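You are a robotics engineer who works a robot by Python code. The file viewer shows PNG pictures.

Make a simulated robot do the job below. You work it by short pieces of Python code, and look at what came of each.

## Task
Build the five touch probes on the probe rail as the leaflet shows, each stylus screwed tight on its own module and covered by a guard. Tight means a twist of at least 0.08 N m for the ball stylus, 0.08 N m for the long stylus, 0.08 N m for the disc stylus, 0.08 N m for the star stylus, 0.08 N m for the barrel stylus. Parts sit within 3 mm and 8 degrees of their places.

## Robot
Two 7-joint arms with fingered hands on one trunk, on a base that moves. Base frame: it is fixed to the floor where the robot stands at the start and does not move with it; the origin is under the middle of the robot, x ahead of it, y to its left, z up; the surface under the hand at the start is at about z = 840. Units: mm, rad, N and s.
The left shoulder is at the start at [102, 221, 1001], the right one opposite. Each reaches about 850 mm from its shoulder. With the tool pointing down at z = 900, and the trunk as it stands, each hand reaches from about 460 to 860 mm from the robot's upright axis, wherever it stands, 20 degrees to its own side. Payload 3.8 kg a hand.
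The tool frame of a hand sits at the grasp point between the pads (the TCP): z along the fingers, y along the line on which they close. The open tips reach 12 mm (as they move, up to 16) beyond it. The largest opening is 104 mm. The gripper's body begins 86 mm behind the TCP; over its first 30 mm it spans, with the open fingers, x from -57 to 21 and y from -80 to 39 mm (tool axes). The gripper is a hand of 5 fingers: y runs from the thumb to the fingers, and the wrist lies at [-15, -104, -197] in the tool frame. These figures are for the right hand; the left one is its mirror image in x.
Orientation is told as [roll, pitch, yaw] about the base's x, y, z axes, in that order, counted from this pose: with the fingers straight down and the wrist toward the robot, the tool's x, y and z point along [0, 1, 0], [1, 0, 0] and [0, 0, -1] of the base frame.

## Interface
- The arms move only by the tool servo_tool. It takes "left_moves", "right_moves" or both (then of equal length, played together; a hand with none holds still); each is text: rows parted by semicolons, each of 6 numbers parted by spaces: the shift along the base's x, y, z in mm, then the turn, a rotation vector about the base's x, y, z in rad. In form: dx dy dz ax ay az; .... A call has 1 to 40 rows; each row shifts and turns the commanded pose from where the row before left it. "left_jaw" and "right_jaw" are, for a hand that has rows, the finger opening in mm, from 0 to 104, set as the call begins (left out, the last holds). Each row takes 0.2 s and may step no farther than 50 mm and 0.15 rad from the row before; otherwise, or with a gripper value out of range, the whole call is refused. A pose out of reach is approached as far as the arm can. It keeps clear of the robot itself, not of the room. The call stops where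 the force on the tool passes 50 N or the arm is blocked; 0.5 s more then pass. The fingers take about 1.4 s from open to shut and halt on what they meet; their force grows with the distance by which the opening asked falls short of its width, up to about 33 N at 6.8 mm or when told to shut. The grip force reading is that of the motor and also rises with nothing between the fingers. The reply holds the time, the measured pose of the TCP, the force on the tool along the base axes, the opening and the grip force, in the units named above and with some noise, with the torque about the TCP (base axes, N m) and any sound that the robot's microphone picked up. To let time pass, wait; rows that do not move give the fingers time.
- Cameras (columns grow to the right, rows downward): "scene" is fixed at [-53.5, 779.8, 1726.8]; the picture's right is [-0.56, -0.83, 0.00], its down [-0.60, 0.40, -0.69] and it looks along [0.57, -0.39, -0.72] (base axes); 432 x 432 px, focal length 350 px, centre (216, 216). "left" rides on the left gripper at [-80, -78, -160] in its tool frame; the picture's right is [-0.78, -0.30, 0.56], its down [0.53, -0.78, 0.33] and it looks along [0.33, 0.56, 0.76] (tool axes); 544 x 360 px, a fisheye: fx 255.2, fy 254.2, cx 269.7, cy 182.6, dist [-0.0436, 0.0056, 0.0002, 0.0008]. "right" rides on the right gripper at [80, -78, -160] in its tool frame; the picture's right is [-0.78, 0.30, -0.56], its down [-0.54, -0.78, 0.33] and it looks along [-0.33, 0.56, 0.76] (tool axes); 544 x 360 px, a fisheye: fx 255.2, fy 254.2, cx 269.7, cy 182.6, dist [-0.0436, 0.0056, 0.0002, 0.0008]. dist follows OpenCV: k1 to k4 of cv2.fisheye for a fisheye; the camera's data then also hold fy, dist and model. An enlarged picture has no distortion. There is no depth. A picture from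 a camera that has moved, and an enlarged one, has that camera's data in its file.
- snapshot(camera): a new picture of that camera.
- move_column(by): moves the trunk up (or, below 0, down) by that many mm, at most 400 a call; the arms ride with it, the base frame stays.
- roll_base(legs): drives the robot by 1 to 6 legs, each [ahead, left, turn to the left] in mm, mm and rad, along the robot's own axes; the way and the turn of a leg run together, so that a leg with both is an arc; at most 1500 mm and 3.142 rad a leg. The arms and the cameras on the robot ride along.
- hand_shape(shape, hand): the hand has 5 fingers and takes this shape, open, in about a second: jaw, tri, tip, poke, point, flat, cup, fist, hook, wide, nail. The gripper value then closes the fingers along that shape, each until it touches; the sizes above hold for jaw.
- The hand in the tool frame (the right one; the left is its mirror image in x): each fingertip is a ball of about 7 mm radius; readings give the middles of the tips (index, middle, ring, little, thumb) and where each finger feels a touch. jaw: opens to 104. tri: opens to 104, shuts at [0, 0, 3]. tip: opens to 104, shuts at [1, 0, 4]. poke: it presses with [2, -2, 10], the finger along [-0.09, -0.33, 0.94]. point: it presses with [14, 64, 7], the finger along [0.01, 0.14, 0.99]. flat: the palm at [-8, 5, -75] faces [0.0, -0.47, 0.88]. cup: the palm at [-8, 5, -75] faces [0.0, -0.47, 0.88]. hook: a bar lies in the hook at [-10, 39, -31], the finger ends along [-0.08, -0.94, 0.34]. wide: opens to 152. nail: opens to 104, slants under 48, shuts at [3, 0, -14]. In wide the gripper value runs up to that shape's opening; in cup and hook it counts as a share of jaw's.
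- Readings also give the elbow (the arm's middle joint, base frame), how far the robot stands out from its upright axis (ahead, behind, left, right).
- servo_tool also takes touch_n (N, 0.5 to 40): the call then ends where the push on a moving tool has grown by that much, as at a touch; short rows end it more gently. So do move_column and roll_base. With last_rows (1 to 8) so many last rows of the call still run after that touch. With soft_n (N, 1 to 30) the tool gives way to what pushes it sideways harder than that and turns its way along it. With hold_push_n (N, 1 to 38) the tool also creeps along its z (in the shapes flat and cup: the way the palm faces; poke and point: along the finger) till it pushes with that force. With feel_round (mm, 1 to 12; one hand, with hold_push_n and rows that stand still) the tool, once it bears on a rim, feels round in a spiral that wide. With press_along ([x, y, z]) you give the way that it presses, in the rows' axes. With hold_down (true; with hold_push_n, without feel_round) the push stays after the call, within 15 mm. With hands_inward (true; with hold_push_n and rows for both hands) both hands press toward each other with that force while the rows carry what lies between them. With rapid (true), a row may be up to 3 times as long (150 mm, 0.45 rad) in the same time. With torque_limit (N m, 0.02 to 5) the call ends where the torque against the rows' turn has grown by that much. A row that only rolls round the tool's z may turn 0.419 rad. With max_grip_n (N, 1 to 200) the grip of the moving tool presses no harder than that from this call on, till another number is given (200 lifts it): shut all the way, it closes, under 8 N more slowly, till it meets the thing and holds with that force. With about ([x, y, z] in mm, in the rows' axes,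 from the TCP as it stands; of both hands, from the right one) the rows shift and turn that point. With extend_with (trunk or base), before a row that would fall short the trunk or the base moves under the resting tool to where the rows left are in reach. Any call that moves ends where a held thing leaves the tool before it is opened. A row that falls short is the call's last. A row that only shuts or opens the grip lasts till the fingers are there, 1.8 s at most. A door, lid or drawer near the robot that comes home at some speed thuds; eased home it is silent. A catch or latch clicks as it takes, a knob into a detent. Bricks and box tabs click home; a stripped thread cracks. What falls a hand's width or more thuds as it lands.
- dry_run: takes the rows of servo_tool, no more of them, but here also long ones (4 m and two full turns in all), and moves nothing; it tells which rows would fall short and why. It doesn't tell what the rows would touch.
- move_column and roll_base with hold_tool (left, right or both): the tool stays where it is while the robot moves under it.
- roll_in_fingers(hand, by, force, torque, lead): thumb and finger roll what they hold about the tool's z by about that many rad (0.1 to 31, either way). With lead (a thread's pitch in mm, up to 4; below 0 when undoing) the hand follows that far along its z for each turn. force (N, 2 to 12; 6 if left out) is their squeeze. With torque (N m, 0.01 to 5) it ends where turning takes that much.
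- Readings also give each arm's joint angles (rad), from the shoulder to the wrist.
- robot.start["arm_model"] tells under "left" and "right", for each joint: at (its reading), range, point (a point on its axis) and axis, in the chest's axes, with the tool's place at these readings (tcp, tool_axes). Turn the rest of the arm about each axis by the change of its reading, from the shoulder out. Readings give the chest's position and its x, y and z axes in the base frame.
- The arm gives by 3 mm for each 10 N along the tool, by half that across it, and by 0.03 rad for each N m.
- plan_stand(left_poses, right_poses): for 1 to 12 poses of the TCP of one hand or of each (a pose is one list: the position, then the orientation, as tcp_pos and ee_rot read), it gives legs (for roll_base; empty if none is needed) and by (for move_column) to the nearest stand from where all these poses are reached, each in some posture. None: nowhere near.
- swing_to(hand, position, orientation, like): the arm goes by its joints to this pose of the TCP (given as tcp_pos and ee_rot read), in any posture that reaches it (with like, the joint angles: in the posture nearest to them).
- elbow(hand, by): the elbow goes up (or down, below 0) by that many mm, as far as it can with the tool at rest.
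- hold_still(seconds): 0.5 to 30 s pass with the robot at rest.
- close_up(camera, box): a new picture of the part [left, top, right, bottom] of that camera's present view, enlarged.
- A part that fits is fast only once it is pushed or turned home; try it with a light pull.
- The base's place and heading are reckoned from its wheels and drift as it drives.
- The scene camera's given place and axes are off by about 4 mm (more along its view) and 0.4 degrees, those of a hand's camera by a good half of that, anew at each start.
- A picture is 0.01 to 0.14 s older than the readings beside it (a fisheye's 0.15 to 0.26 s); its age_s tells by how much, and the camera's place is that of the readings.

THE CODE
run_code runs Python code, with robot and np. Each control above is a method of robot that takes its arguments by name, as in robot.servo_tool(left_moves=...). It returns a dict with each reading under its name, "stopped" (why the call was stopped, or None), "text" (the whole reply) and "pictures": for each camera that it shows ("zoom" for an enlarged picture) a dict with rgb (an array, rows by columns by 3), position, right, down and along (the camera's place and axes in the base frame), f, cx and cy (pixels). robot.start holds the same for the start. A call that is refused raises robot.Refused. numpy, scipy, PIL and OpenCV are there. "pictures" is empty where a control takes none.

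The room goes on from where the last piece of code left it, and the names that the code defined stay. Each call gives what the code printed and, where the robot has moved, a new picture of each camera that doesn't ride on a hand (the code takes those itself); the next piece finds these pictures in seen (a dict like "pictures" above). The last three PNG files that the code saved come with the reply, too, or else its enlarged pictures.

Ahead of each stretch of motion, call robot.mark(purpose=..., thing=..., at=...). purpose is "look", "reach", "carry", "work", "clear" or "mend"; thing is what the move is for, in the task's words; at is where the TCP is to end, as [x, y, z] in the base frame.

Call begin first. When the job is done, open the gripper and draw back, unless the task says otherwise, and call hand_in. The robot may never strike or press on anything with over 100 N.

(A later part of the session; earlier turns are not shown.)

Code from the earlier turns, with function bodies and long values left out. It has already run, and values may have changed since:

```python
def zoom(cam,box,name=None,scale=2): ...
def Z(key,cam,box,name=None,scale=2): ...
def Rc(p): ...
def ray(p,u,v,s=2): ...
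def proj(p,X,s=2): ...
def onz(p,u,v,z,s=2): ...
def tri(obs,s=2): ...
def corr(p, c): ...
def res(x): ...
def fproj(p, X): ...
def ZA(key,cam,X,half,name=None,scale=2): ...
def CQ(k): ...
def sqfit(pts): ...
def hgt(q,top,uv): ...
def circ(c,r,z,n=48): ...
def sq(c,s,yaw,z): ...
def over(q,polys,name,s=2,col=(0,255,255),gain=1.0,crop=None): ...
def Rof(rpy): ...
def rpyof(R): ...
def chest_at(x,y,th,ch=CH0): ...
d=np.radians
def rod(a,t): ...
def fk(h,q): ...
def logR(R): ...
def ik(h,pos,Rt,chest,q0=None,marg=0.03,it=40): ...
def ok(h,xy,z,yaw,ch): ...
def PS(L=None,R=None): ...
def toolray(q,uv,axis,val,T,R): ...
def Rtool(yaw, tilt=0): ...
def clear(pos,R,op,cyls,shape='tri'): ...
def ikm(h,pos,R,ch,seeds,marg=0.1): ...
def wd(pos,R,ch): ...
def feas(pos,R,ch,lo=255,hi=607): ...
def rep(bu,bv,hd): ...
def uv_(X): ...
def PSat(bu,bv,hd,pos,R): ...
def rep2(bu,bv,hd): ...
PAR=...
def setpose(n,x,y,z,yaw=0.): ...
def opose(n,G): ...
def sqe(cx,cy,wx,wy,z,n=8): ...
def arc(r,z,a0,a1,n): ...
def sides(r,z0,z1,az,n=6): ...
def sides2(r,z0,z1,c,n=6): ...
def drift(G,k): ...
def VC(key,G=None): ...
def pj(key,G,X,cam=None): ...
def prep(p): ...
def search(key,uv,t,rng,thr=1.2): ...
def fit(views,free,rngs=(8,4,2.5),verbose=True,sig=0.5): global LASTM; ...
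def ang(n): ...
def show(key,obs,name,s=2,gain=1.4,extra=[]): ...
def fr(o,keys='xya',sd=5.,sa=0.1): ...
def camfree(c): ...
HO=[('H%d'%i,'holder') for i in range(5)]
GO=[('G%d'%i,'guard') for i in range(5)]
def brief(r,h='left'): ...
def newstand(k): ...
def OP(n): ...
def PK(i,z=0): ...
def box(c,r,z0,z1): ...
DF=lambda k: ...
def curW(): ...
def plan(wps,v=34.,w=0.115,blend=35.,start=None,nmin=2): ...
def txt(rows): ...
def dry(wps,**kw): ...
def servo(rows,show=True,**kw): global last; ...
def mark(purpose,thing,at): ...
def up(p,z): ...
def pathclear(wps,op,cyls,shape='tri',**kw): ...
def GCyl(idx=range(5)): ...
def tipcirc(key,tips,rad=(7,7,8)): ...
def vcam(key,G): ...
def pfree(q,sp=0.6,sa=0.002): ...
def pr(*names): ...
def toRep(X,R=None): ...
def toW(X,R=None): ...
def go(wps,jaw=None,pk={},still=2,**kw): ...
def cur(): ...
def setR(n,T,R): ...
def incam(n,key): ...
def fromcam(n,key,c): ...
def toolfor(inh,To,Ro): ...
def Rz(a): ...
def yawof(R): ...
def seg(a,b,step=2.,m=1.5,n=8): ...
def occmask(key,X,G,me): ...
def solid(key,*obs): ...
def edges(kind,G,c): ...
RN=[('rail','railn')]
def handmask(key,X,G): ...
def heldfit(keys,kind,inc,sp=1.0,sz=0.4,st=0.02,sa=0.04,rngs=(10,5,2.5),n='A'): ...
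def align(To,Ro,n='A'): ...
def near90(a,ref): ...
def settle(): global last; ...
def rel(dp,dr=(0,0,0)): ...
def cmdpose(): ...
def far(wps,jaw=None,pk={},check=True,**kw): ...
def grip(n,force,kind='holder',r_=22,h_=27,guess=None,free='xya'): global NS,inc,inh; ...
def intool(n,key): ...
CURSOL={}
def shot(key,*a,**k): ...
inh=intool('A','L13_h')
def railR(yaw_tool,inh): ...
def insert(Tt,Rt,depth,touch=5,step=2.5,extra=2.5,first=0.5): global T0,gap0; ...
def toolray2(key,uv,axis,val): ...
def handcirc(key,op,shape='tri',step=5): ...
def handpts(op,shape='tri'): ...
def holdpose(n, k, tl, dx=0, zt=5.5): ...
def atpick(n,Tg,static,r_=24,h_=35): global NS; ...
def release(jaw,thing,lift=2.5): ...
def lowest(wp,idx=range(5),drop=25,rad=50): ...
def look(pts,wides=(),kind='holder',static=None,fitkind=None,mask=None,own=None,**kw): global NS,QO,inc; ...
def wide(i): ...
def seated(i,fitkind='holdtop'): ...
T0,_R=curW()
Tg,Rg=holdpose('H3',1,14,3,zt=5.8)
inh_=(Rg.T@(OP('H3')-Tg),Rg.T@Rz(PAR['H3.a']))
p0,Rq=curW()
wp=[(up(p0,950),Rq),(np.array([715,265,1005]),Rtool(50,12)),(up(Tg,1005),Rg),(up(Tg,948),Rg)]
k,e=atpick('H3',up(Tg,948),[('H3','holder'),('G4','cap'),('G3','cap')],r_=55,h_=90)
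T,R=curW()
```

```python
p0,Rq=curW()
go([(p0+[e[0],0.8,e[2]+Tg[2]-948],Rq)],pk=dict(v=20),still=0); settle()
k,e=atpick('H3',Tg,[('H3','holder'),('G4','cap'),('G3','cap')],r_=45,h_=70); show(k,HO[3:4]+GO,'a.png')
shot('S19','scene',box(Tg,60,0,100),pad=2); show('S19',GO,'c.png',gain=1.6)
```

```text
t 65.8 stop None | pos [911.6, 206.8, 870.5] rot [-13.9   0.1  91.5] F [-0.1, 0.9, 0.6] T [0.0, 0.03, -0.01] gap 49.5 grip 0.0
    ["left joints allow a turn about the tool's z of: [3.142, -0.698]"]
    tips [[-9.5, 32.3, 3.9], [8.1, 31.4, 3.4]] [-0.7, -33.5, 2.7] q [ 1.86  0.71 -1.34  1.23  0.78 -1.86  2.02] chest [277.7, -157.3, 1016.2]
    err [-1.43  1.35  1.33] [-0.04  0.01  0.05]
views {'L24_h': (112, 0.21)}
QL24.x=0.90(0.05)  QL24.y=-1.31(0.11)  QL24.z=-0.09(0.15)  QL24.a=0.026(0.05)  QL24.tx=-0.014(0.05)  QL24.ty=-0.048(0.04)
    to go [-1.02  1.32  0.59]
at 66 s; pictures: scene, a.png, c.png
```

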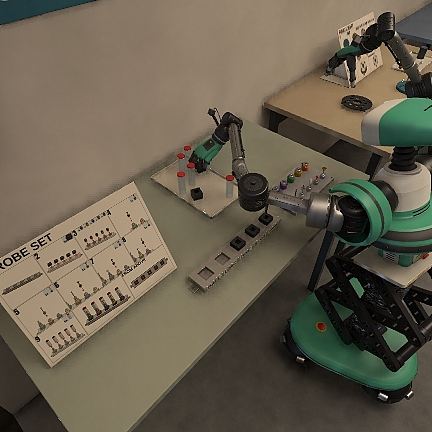

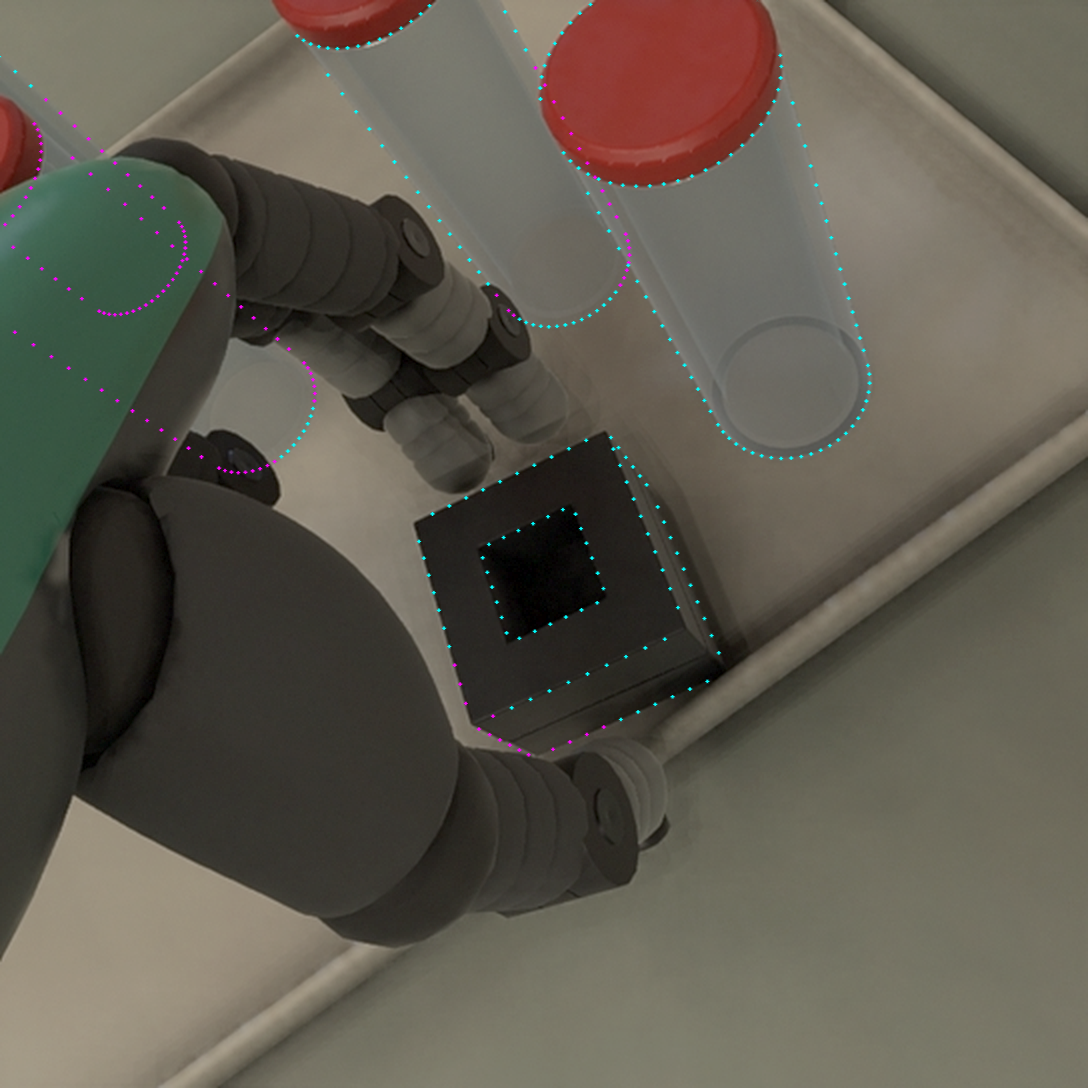

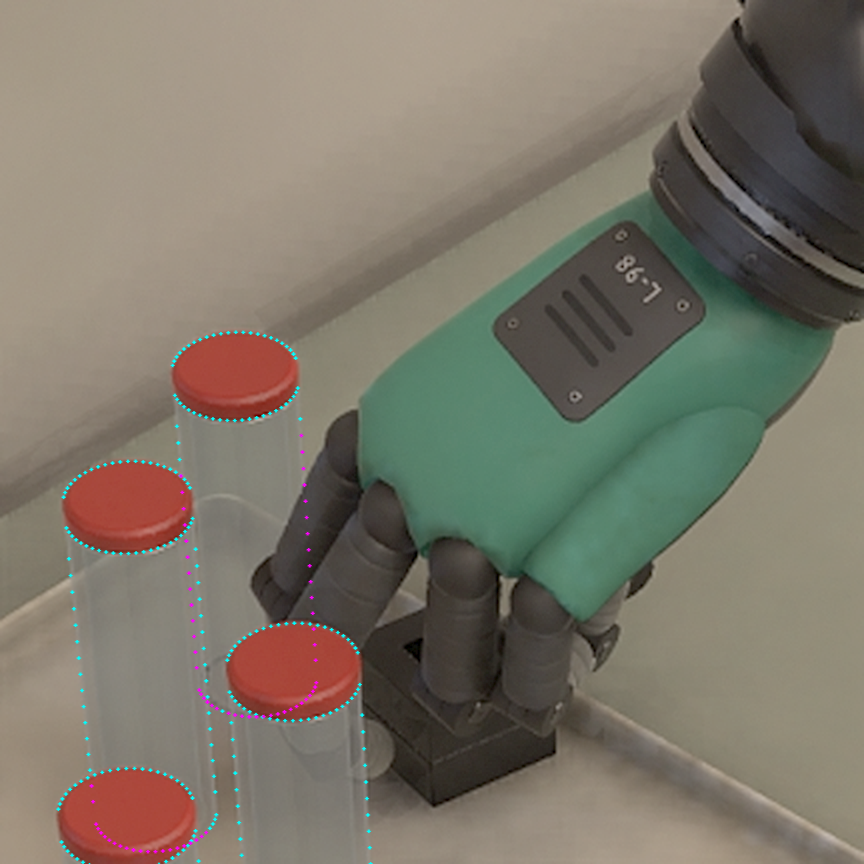

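```python
k=grip('H3',15); show(k,[('A','holder')],'c.png')
Ro=railR(13,inh); Tt,Rt=toolfor(inh,PK(1,7),Ro); print(Tt,yawof(Rt))
p0,Rq=curW()
wp=[(up(p0,1010),Rq),(np.array([700,310,995]),Rtool(50,14)),(up(Tt,950),Rt),(Tt,Rt)]
print(pathclear(wp,36,GCyl()),lowest(wp))
```

```text
t 67.8 stop None | pos [911.9, 206.7, 870.0] rot [-13.9   0.1  91.5] F [0.5, -0.5, 0.6] T [0.01, 0.01, 0.0] gap 29.6 grip 15.4
    ['left_mean force: [0.09, 0.11, 0.26]', 'left_touch: [[-8.9, 16.2, 3.3], [9.4, 16.7, 4.0], -, -, [-0.8, -18.5, 2.8]]', "left joints allow a turn about the tool's z of: [3.142, -0.698]"]
    tips [[-9.3, 21.4, 3.8], [9.2, 21.4, 4.1]] [0.4, -23.9, 3.1] q [ 1.86  0.71 -1.34  1.23  0.78 -1.86  2.02] chest [278.0, -157.3, 1016.1]
views {'L25_h': (46, 0.2)}
A.x=914.10(0.06)  A.y=208.37(0.12)  A.a=0.904(0.16)  A.z=845.97(0.27)
    in tool [ 3.2   0.14 23.31] moved [-1.22 -0.1   0.6 ]
[481.28009351 399.79327003 894.73906643] [-13.8   0.2  14.5]
[69. 67. 18. 14. 21.] [None, None, 43, None, None]
at 68 s; pictures: scene, c.png
```

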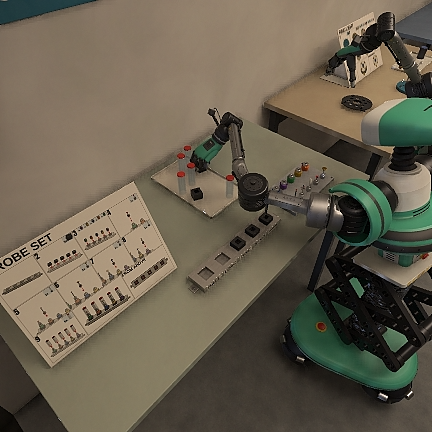

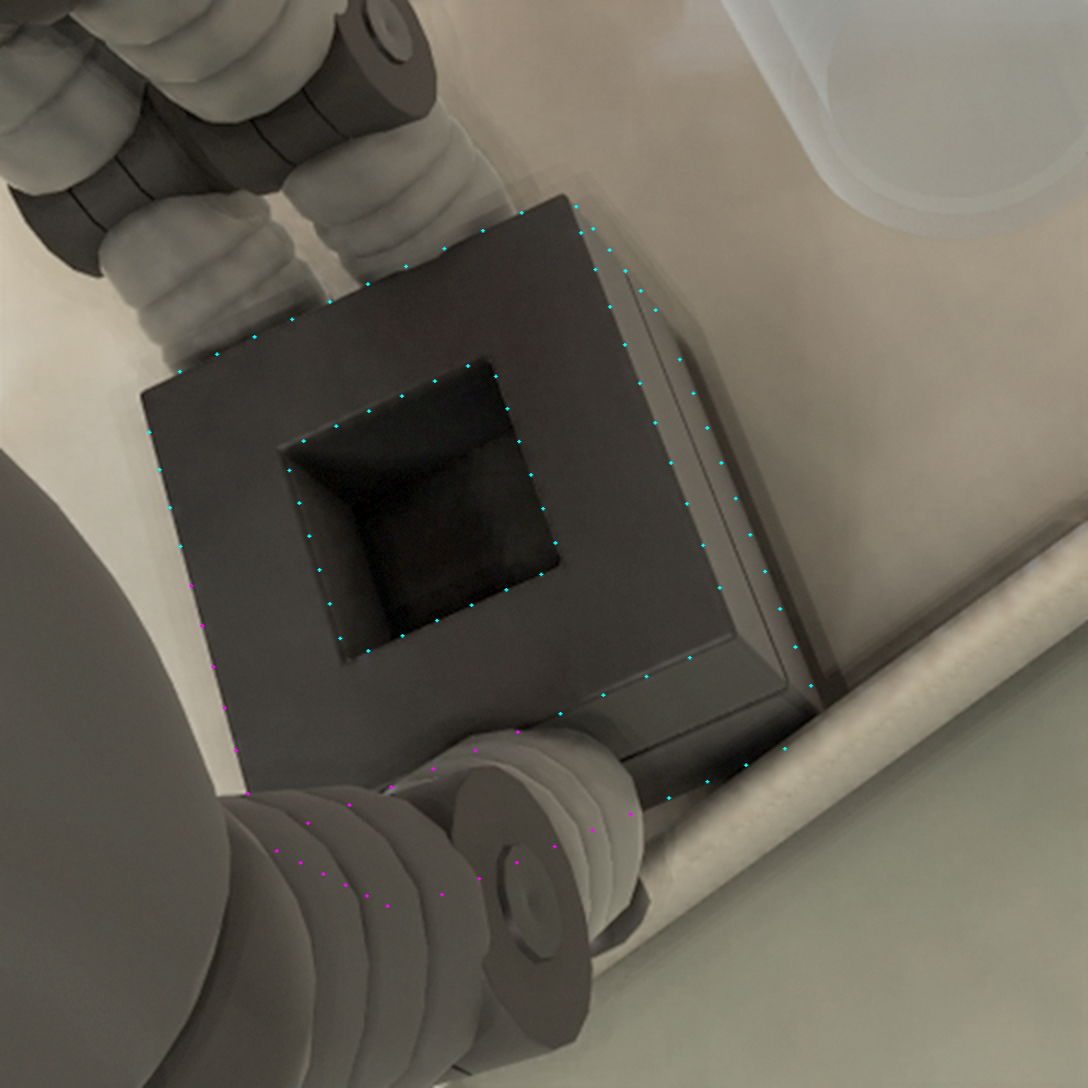

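```python
mark('carry','holder',PK(1,13)); far(wp,pk=dict(v=38,w=0.13))
ks=look(box(PK(1),26,0,35),wide(1))
Tt,Rt=align(PK(1,0),Ro)
st_=RN+[(n,'holdtop') for n in CURSOL]
show(ks[0],RN+[('A','holder')],'a.png'); show(ks[2],st_,'b.png')
```

```text
t 72.0 stop None | pos [481.5, 401.7, 894.4] rot [-13.9   0.   14.5] F [0.9, -0.1, -0.4] T [-0.02, 0.0, -0.03] gap 29.3 grip 15.1
    ['left_touch: [[-9.0, 16.7, 4.4], [7.7, 17.3, 4.7], -, -, [-1.4, -19.7, 3.4]]', "left joints allow a turn about the tool's z of: [2.618, -3.665]"]
    tips [[-9.3, 21.4, 3.8], [7.8, 21.2, 4.5]] [0.0, -23.8, 3.1] q [ 2.23  2.45 -1.4   2.01  1.83 -1.43 -0.1 ] chest [277.5, -156.8, 1015.1]
    19 rows; err [0.53 3.29 0.35] [-0.06  0.04  0.13]
views {'L26_h': (65, 0.2), 'L26_w0': (65, 0.32)}
A.x=481.94(0.10)  A.y=400.17(0.06)  A.z=872.07(0.18)  A.tx=0.656(0.11)  A.ty=0.582(0.17)  A.a=-75.809(0.12)
    slip [-0.52 -0.53  0.37]
    pts [('rail', 28), ('rail', 64), ('K2', 37), ('rail', 148), ('K4', 60), ('K3', 63), ('K2', 50), ('rail', 37)]
QL26 [-0.26 -2.19 -0.94] [ 0.12  0.05 -0.04]
    to go [ 0.24 -0.59 -6.79] [-0.71 -0.54 -0.51]
at 73 s; pictures: scene, a.png, b.png
```

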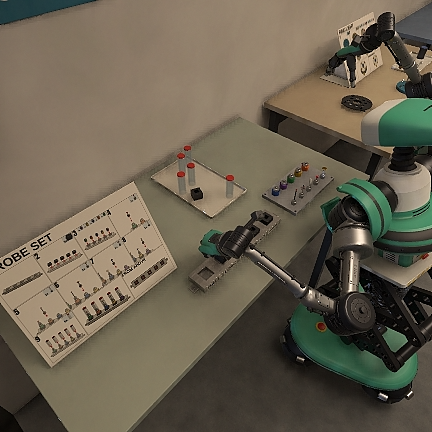

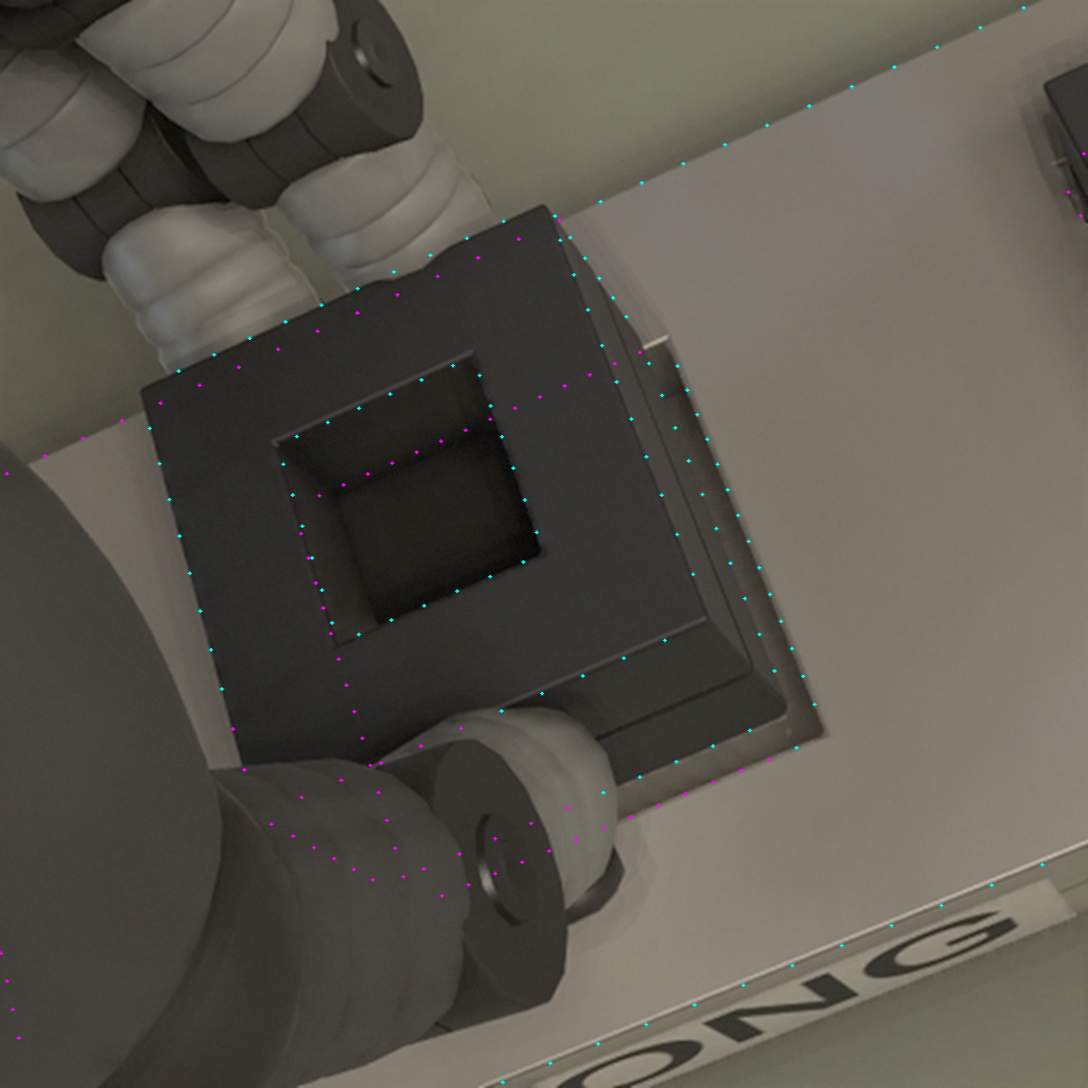

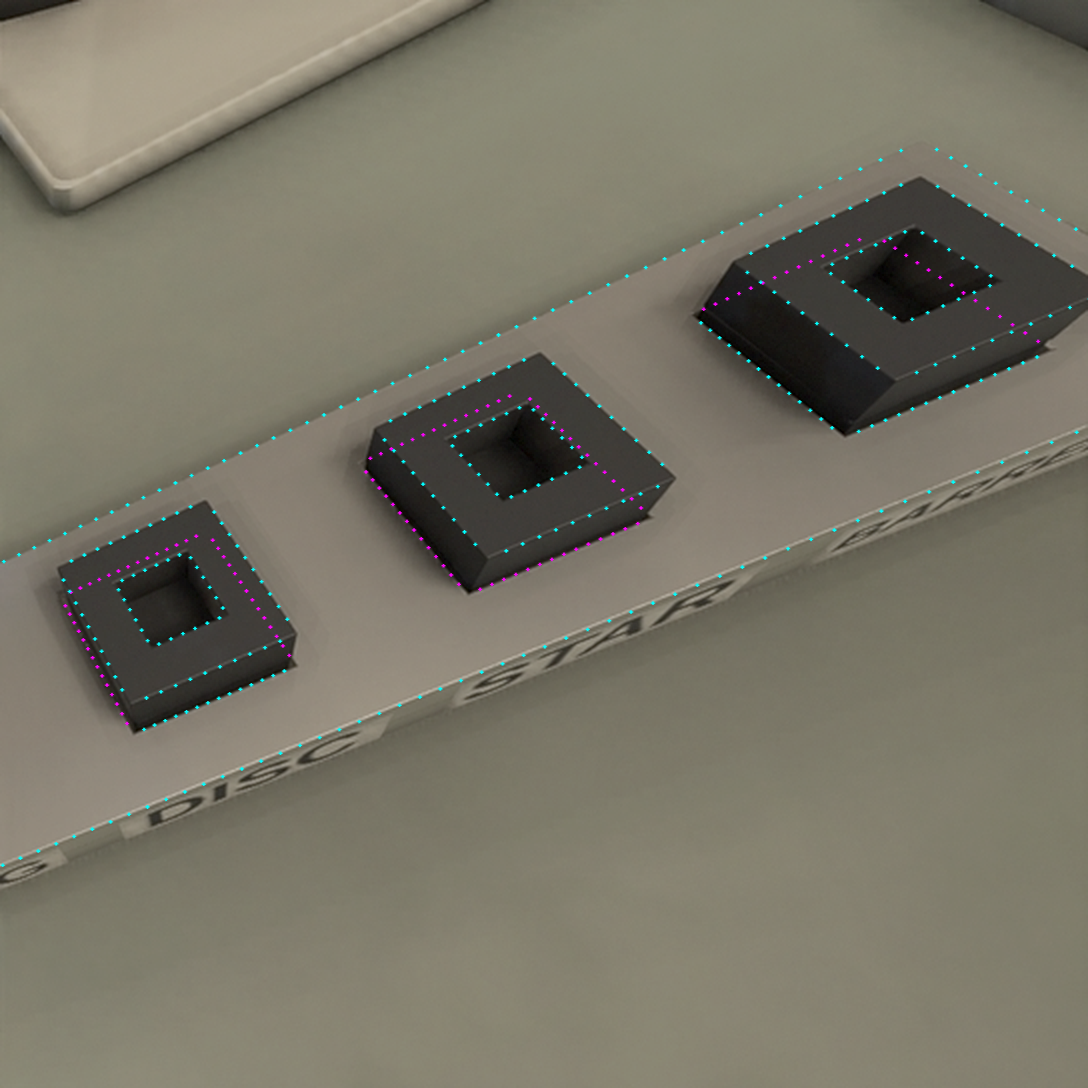

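```python
mark('work','holder',PK(1,13))
s=insert(Tt,Rt,11.5,first=0.5,touch=4)
if s<7: settle()
ks=seated(1,'holdtop' if s>=7 else 'holder')
```

```text
t 74.2 stop stopped in row 6 (left hand): the force on the tool changed by as much as was asked; the commanded pose now lies on the row's line, as far along as the tool got | pos [482.5, 400.4, 888.9] rot [-14.5  -0.5  13.8] F [0.7, 1.3, 1.5] T [0.01, -0.02, 0.0] gap 29.4 grip 15.3
    ['left_touch: [[-8.8, 16.3, 4.4], [8.0, 17.0, 4.3], -, -, [-1.2, -19.5, 3.7]]', "left joints allow a turn about the tool's z of: [2.618, -3.665]", "stopped in row 6 (left hand): the force on the tool changed by as much as was asked; the commanded pose now lies on the row's line, as far along as the tool got"]
    tips [[-9.3, 21.4, 3.8], [7.8, 21.2, 4.5]] [0.0, -23.8, 3.1] q [ 2.27  2.46 -1.44  2.01  1.81 -1.43 -0.12] chest [275.1, -157.8, 1019.9]
    in by 2.0 of 11.5
views {'L27_h': (70, 0.27), 'L27_w0': (69, 0.2)}
A.x=483.65(0.10)  A.y=396.79(0.06)  A.z=863.43(0.19)  A.tx=0.485(0.11)  A.ty=-0.049(0.16)  A.a=-76.523(0.11)
    slip [-0.12  0.2   0.2 ]
    pts [('rail', 16), ('rail', 53), ('K2', 35), ('rail', 177), ('K4', 63), ('K3', 63), ('K2', 56), ('rail', 35)]
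QL27 [-1.37 -0.38  0.84] [ 0.21 -0.02 -0.06]
    seat [ 0.36 -1.01 -0.06] [ 0.5 -0.1]
at 75 s; pictures: scene, a.png
```

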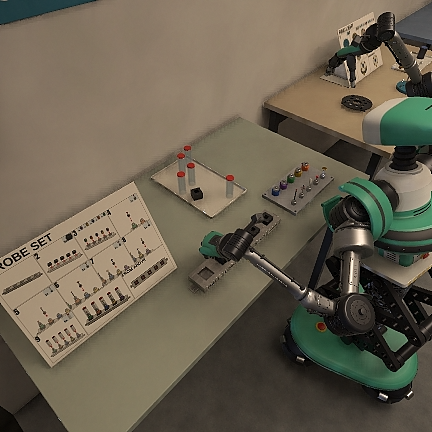

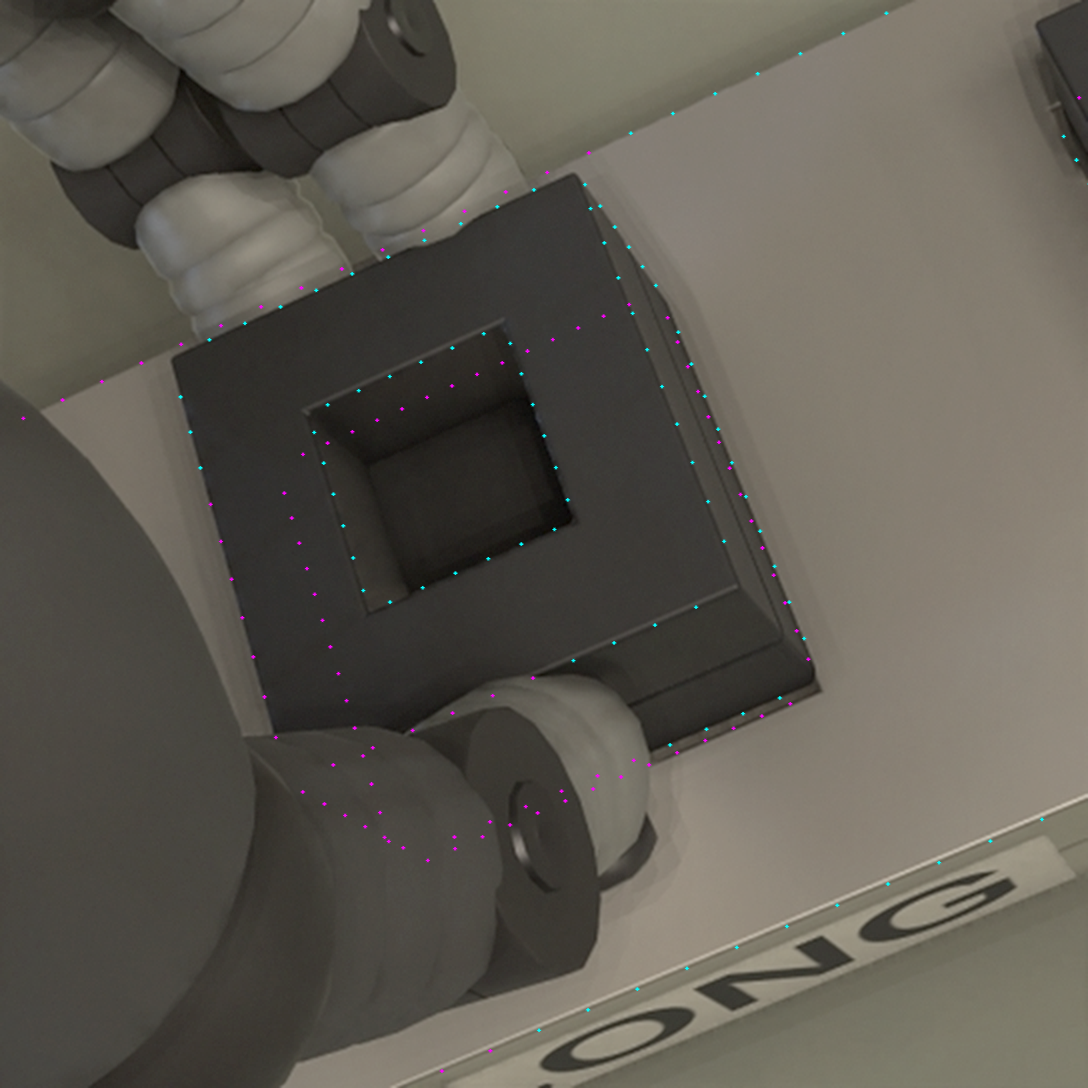

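```python
def reinsert(To,Ro,depth,touch=4,gain=1.0,step=2.5,lift=0.3):
    global T0
    Tt,Rt=align(To,Ro); T0,R_=curW(); dd=(Tt-T0)*gain; n=int(np.ceil((depth+3)/step))
    rows=[rel([dd[0],dd[1],lift],logR(Rt@R_.T)),np.zeros(6)]+[rel([0,0,-(depth+3)/n])]*n
    servo(rows,touch_n=touch); s=(T0-curW()[0])[2]; print('    sunk %.1f'%s); return s
s=reinsert(PK(1,0),Ro,11.5)
settle(); ks=seated(1,'holdtop' if s>=7 else 'holder')
```

```text
to go [-0.36  1.01  0.06] [-0.47  0.1   0.12]
t 76.1 stop stopped in row 5 (left hand): the force on the tool changed by as much as was asked; the commanded pose now lies on the row's line, as far along as the tool got | pos [482.6, 401.1, 887.4] rot [-14.9  -0.1  13.7] F [-0.7, 0.2, -0.3] T [0.0, 0.01, -0.01] gap 29.4 grip 14.6
    ['left_touch: [[-9.6, 17.5, 3.9], [9.1, 16.3, 4.1], -, -, [0.3, -18.7, 2.6]]', "left joints allow a turn about the tool's z of: [1.745, -3.665]", "stopped in row 5 (left hand): the force on the tool changed by as much as was asked; the commanded pose now lies on the row's line, as far along as the tool got"]
    tips [[-9.3, 21.4, 3.8], [8.3, 20.7, 3.6]] [-0.4, -23.9, 2.5] q [ 2.26  2.46 -1.44  2.    1.81 -1.43 -0.11] chest [275.1, -157.9, 1019.9]
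    sunk -0.3
views {'L28_h': (62, 0.33), 'L28_w0': (67, 0.31)}
A.x=481.44(0.10)  A.y=397.33(0.07)  A.z=864.11(0.20)  A.tx=-0.870(0.12)  A.ty=-0.003(0.16)  A.a=-76.469(0.13)
    slip [-0.2  -0.31  0.33]
    pts [('rail', 16), ('rail', 45), ('K2', 32), ('rail', 161), ('K4', 60), ('K3', 62), ('K2', 58), ('rail', 27)]
QL28 [ 0.64 -0.64 -0.03] [ 0.09  0.02 -0.04]
    seat [ 0.15 -0.71 -0.26] [-0.8 -0. ]
at 77 s; pictures: scene, a.png
```

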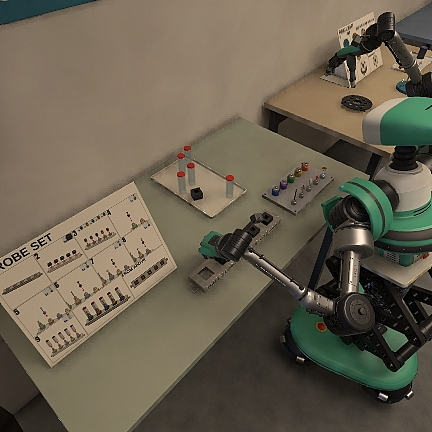

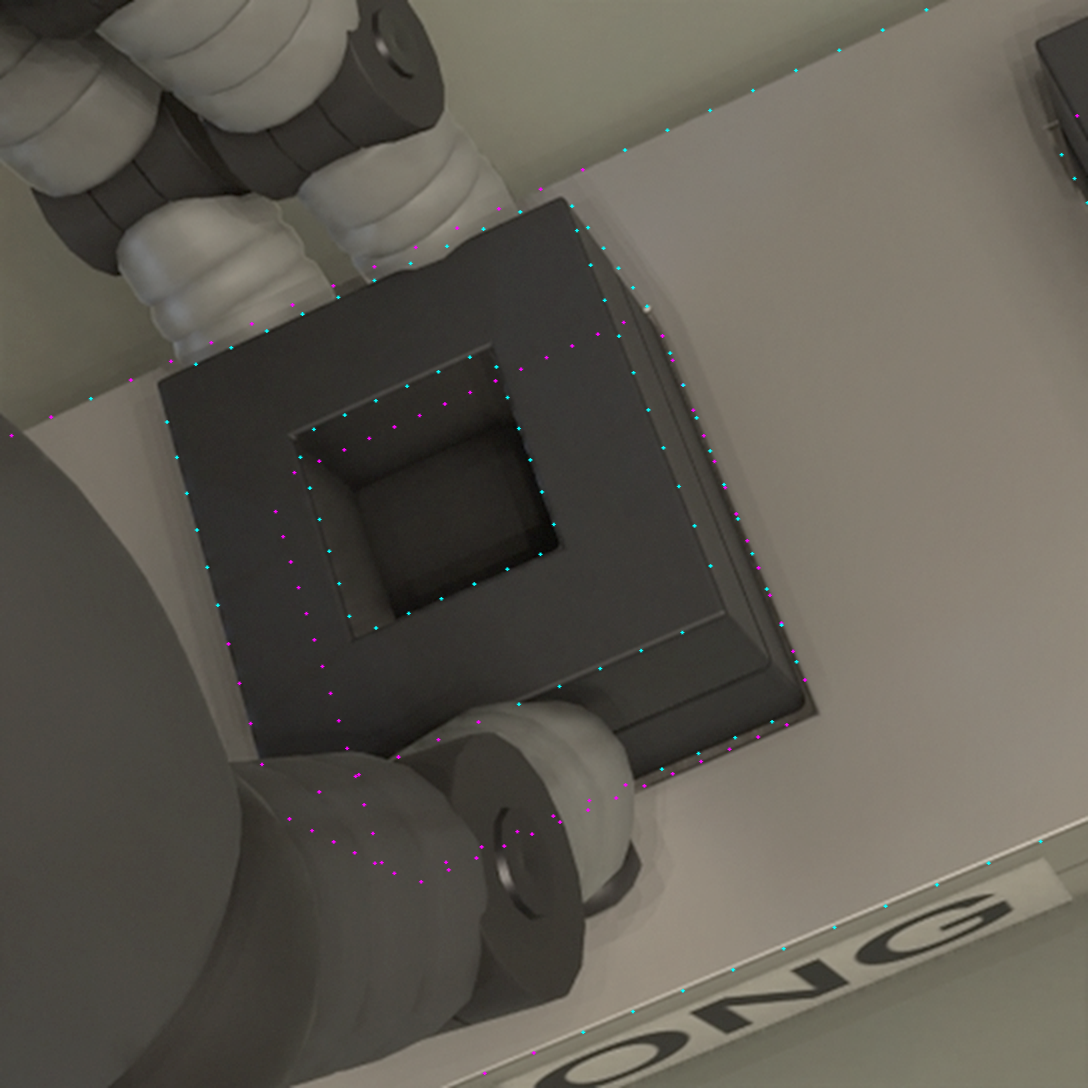

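```python
T0,_R=curW()
servo(np.zeros((2,6)),hold_push_n=8,feel_round=2,press_along=[0,0,-1])
print((curW()[0]-T0).round(2)); ks=seated(1,'holdtop')
```

```text
t 94.2 stop None | pos [482.9, 400.9, 879.5] rot [-15.   -0.2  13.7] F [-3.1, 1.1, 2.4] T [0.05, 0.04, 0.03] gap 28.2 grip 15.1
    ['left_mean force: [-0.3, 0.52, 3.79]', 'left_touch: [[-7.8, 15.8, 4.4], [11.2, 16.7, 7.2], -, -, [0.3, -20.0, 3.1]]', "left joints allow a turn about the tool's z of: [1.745, -3.665]", 'the left tool went since the first touch: [0.6, 0.0, 0.9]']
    tips [[-7.6, 20.6, 4.1], [8.3, 20.7, 3.6]] [-0.1, -23.8, 2.6] q [ 2.22  2.47 -1.46  2.01  1.83 -1.38 -0.13] chest [274.7, -157.9, 1020.0]
[ 2.52 -0.22 -7.83]
views {'L29_h': (47, 0.16), 'L29_w0': (45, 0.26)}
A.x=483.25(0.26)  A.y=397.34(0.31)  A.z=855.97(0.41)  A.tx=-0.468(0.46)  A.ty=0.269(0.34)  A.a=-76.215(0.16)
    slip [-0.72  0.22 -0.3 ]
    pts [('rail', 22), ('rail', 50), ('K2', 34), ('rail', 162), ('K4', 64), ('K3', 63), ('K2', 53), ('rail', 35)]
QL29 [-1.03 -0.74 -0.23] [ 0.12  0.01 -0.03]
    seat [ 0.29 -0.82 -8.6 ] [-0.5  0.2]
at 94 s; pictures: scene, a.png
```

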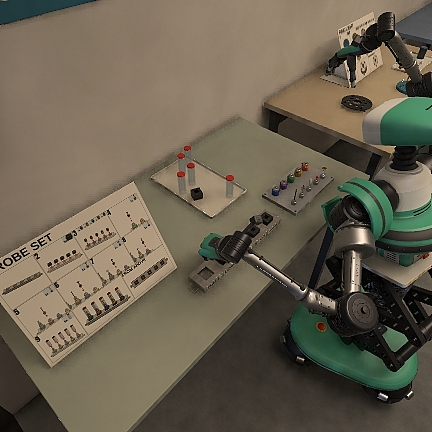

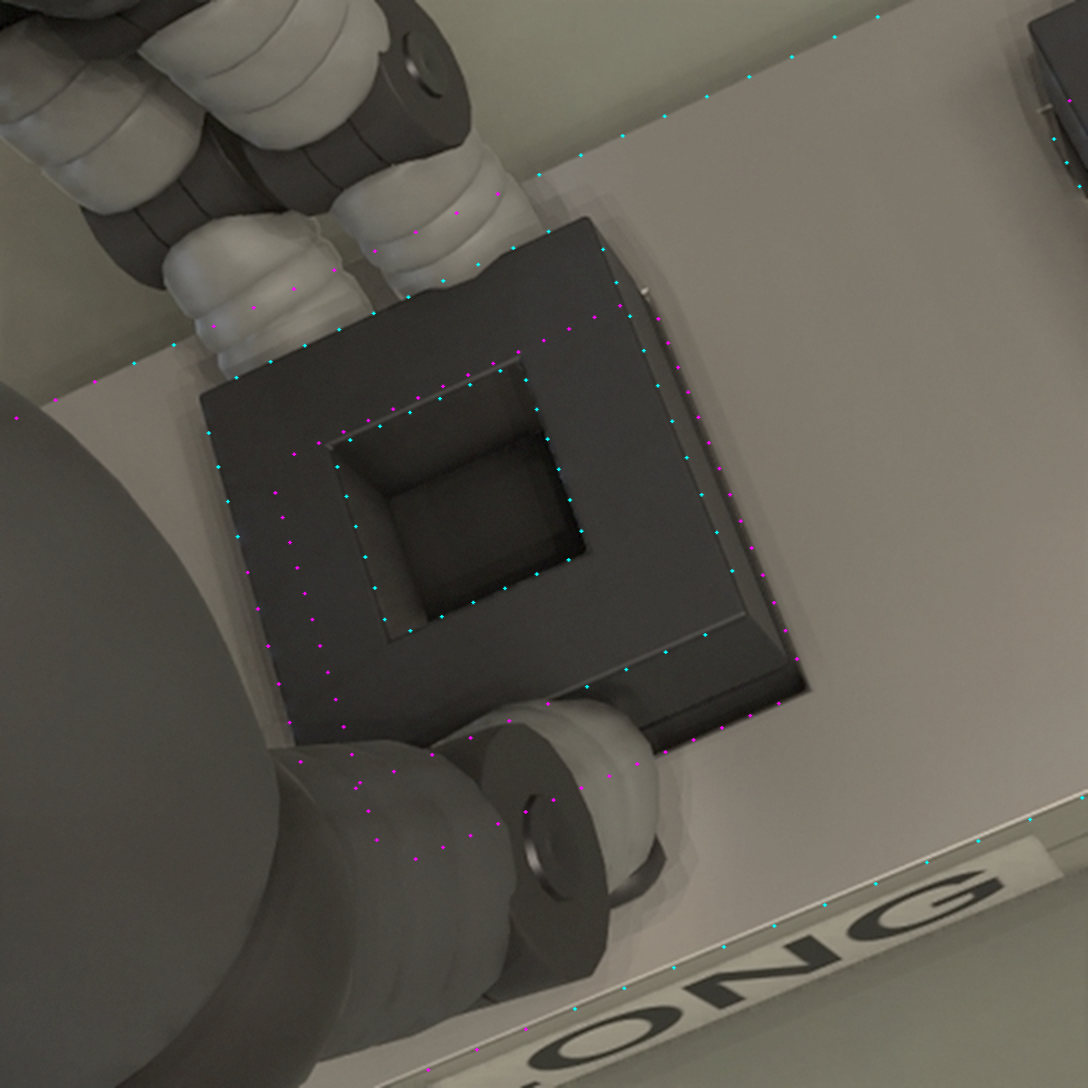

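```python
setpose('K1',*PK(1,-11.5),PAR['rail.a']); CURSOL['K1']='holder'
release(52,'holder',lift=0.5)
Tg,Rg=holdpose('H1',1,7,2.5,zt=5.2)
p0,Rq=curW()
wp=[(up(p0,950),Rq),(np.array([650,345,1000]),Rtool(48,10)),(up(Tg,1000),Rg),(Tg+[0,0,0],Rg)]
print(pathclear(wp,52,GCyl()))
inh_=(Rg.T@(OP('H1')-Tg),Rg.T@Rz(PAR['H1.a']))
for y in (13,103):
    Tt,Rt=toolfor(inh_,PK(0,-12),railR(y,inh_)); print(yawof(Rt))
    dry(wp+[(up(Tg,930),Rg),(up(Tt,940),Rt),(Tt,Rt)],v=48,w=0.145)
```

```text
t 96.1 stop None | pos [485.5, 400.0, 879.6] rot [-15.1   0.   13.8] F [-0.2, -1.3, 0.5] T [0.03, -0.01, -0.01] gap 52.5 grip 0.1
    ["left joints allow a turn about the tool's z of: [1.745, -3.665]"]
    tips [[-8.9, 31.7, 3.5], [9.3, 33.0, 4.5]] [0.6, -34.5, 2.9] q [ 2.22  2.46 -1.46  2.01  1.83 -1.38 -0.13] chest [275.2, -157.8, 1019.9]
[ 53.  15.  50. 122. 157.]
[-7.   0.  13.8]
24 rows: every row is in reach
[ -7.    0.  103.8]
23 rows: every row is in reach
at 96 s; pictures: scene
```

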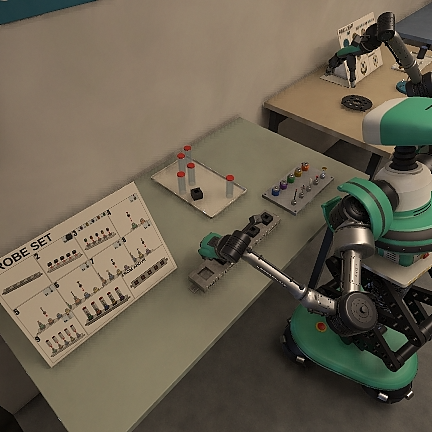

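```python
wp=[(up(p0,935),Rq),(np.array([640,350,945]),Rtool(55,9)),(up(Tg,935)-[8,0,0],Rg),(Tg,Rg)]
c=pathclear(wp,52,GCyl()); print(c); assert c.min()>=12
mark('reach','holder',Tg); far(wp,pk=dict(v=36,w=0.13))
k,e=atpick('H1',Tg,[('H1','holder'),('G1','cap'),('G2','cap')],r_=40,h_=60); show(k,HO[1:2]+GO,'a.png')
shot('S30','scene',box(PK(1),40,0,20)+box(PK(2),40,0,20),pad=2); show('S30',[('K1','holdtop'),('K2','holdtop')],'c.png',gain=1.6)
```

```text
[ 51.  15.  50. 122. 157.]
t 99.6 stop None | pos [783.5, 305.8, 870.0] rot [-7.2 -0.1 80. ] F [-0.7, -1.0, -0.4] T [-0.03, 0.04, -0.04] gap 52.4 grip 0.0
    ["left joints allow a turn about the tool's z of: [3.316, -1.745]"]
    tips [[-8.7, 32.9, 4.0], [9.3, 33.0, 4.5]] [0.6, -34.5, 2.9] q [ 1.66  1.26 -1.15  1.76  0.87 -1.83  1.76] chest [275.5, -155.8, 1021.8]
    15 rows; err [ 0.75 -0.09 -0.36] [ 0.01 -0.06  0.33]
views {'L30_h': (95, 0.23)}
QL30.x=-0.39(0.05)  QL30.y=-0.07(0.10)  QL30.z=-0.44(0.17)  QL30.a=0.035(0.05)  QL30.tx=-0.049(0.05)  QL30.ty=-0.043(0.05)
    to go [-0.37  0.16  0.8 ]
at 100 s; pictures: scene, a.png, c.png
```

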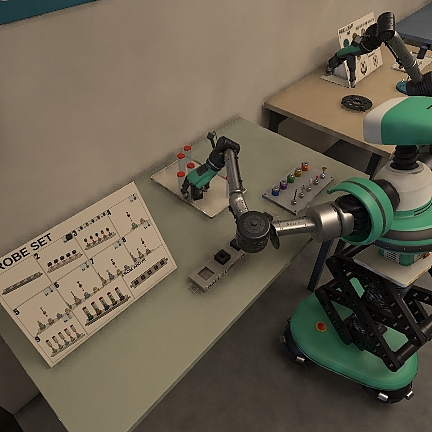

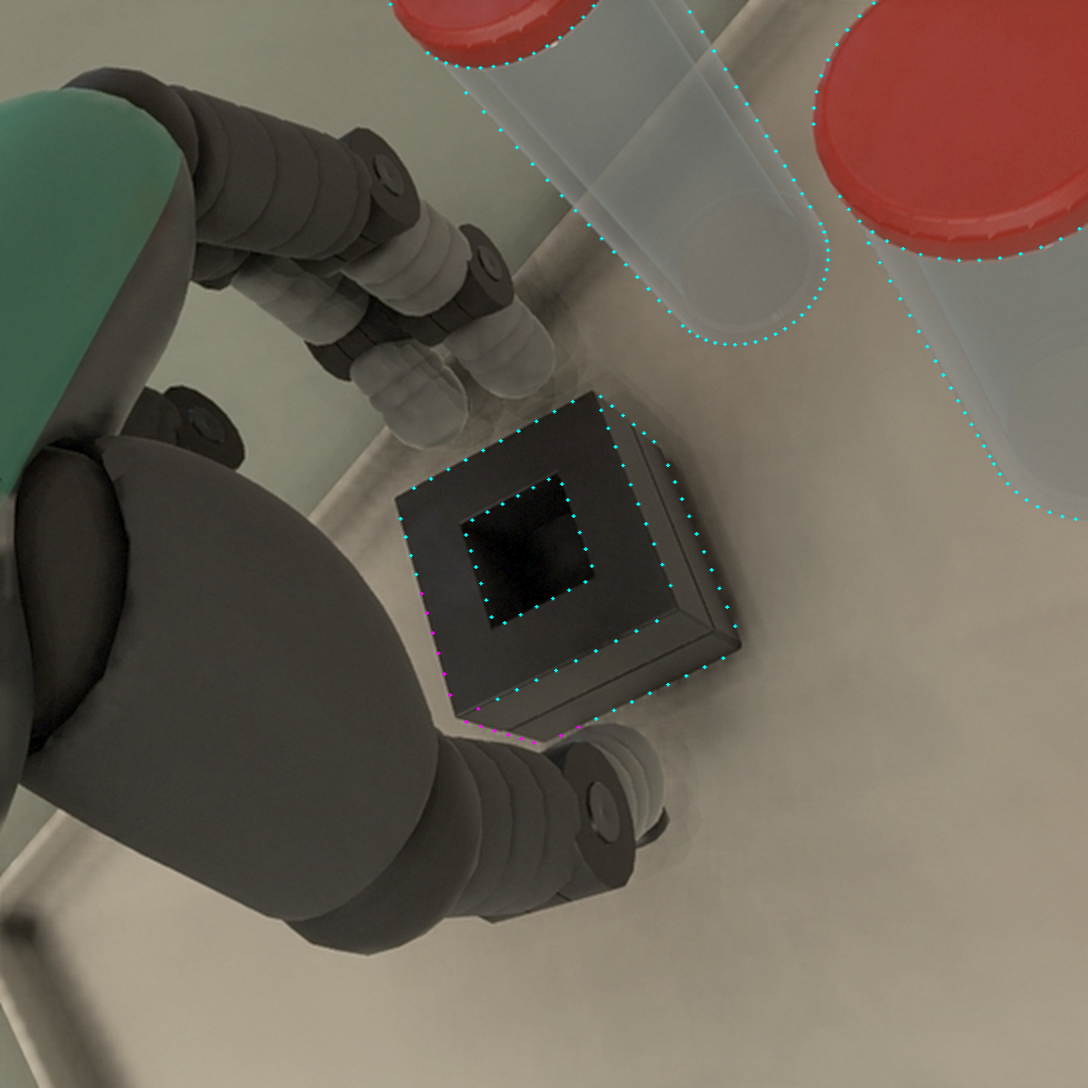

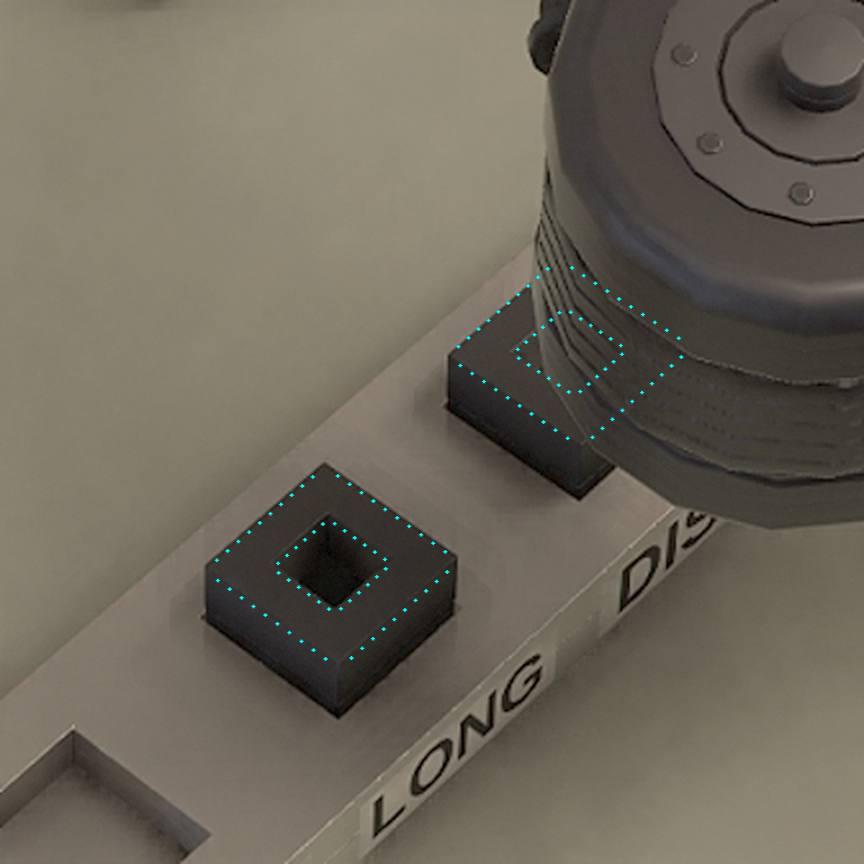

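```python
k=grip('H1',15)
Ro=railR(13,inh); Tt,Rt=toolfor(inh,PK(0,6),Ro); print(Tt,yawof(Rt))
p0,Rq=curW()
wp=[(up(p0,925)-[4,0,0],Rq),(np.array([620,375,930]),Rtool(48,7)),(up(Tt,925),Rt),(Tt,Rt)]
c=pathclear(wp,36,GCyl()); print(c); assert c.min()>=12
mark('carry','holder',PK(0,13)); far(wp,pk=dict(v=36,w=0.13))
ks=look(box(PK(0),26,0,35),wide(0))
Tt,Rt=align(PK(0,0),Ro)
st_=RN+[(n,'holdtop') for n in CURSOL]
show(ks[0],RN+[('A','holder')],'a.png'); show(ks[2],st_,'b.png')
```

```text
t 101.5 stop None | pos [783.6, 305.5, 870.1] rot [-7.2  0.  79.9] F [-0.5, -0.1, -0.3] T [-0.04, 0.0, -0.04] gap 30.4 grip 15.3
    ['left_mean force: [0.24, 0.22, 0.29]', 'left_touch: [[-8.6, 14.8, 3.9], [10.2, 16.6, 3.9], -, -, [0.1, -20.5, 3.2]]', "left joints allow a turn about the tool's z of: [3.316, -1.745]"]
    tips [[-9.5, 20.0, 3.9], [8.4, 22.4, 4.2]] [0.7, -25.8, 2.9] q [ 1.66  1.26 -1.15  1.76  0.87 -1.83  1.76] chest [275.5, -155.9, 1021.8]
views {'L31_h': (45, 0.2)}
A.x=785.72(0.07)  A.y=302.82(0.13)  A.a=-11.823(0.21)  A.z=846.10(0.25)
    in tool [ 0.3  -2.05 24.51] moved [ 0.17 -1.98  0.74]
[465.5458406  472.35679307 894.70112822] [-7.1 -0.  15.6]
[ 53.  15.  49. 121. 156.]
t 104.8 stop None | pos [468.1, 472.1, 895.8] rot [-7.1 -0.2 15.3] F [1.1, 0.0, -0.4] T [-0.01, 0.01, 0.02] gap 28.4 grip 15.2
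    ['left_touch: [[-9.4, 15.9, 4.1], [9.2, 16.3, 4.0], -, -, [-0.6, -20.1, 3.4]]', "left joints allow a turn about the tool's z of: [1.396, -3.665]"]
    tips [[-9.5, 20.0, 3.9], [9.1, 20.9, 3.9]] [-1.0, -24.8, 2.8] q [ 2.06  2.41 -1.34  1.82  1.85 -1.34 -0.28] chest [280.1, -156.3, 1012.4]
    14 rows; err [ 3.01 -0.48  0.75] [ 0.12 -0.09 -0.05]
views {'L32_h': (58, 0.38), 'L32_w0': (68, 0.31)}
A.x=467.93(0.09)  A.y=468.56(0.09)  A.z=871.76(0.20)  A.tx=-0.448(0.12)  A.ty=-0.186(0.15)  A.a=-76.141(0.14)
    slip [ 0.57 -0.22  0.67]
    pts [('rail', 24), ('rail', 51), ('K1', 32), ('rail', 165), ('K3', 59), ('K2', 62), ('K1', 58)]
QL32 [-0.88 -1.01  0.33] [0.02 0.06 0.  ]
    to go [-2.75  1.61 -7.74] [ 0.39  0.18 -0.07]
at 105 s; pictures: scene, a.png, b.png
```

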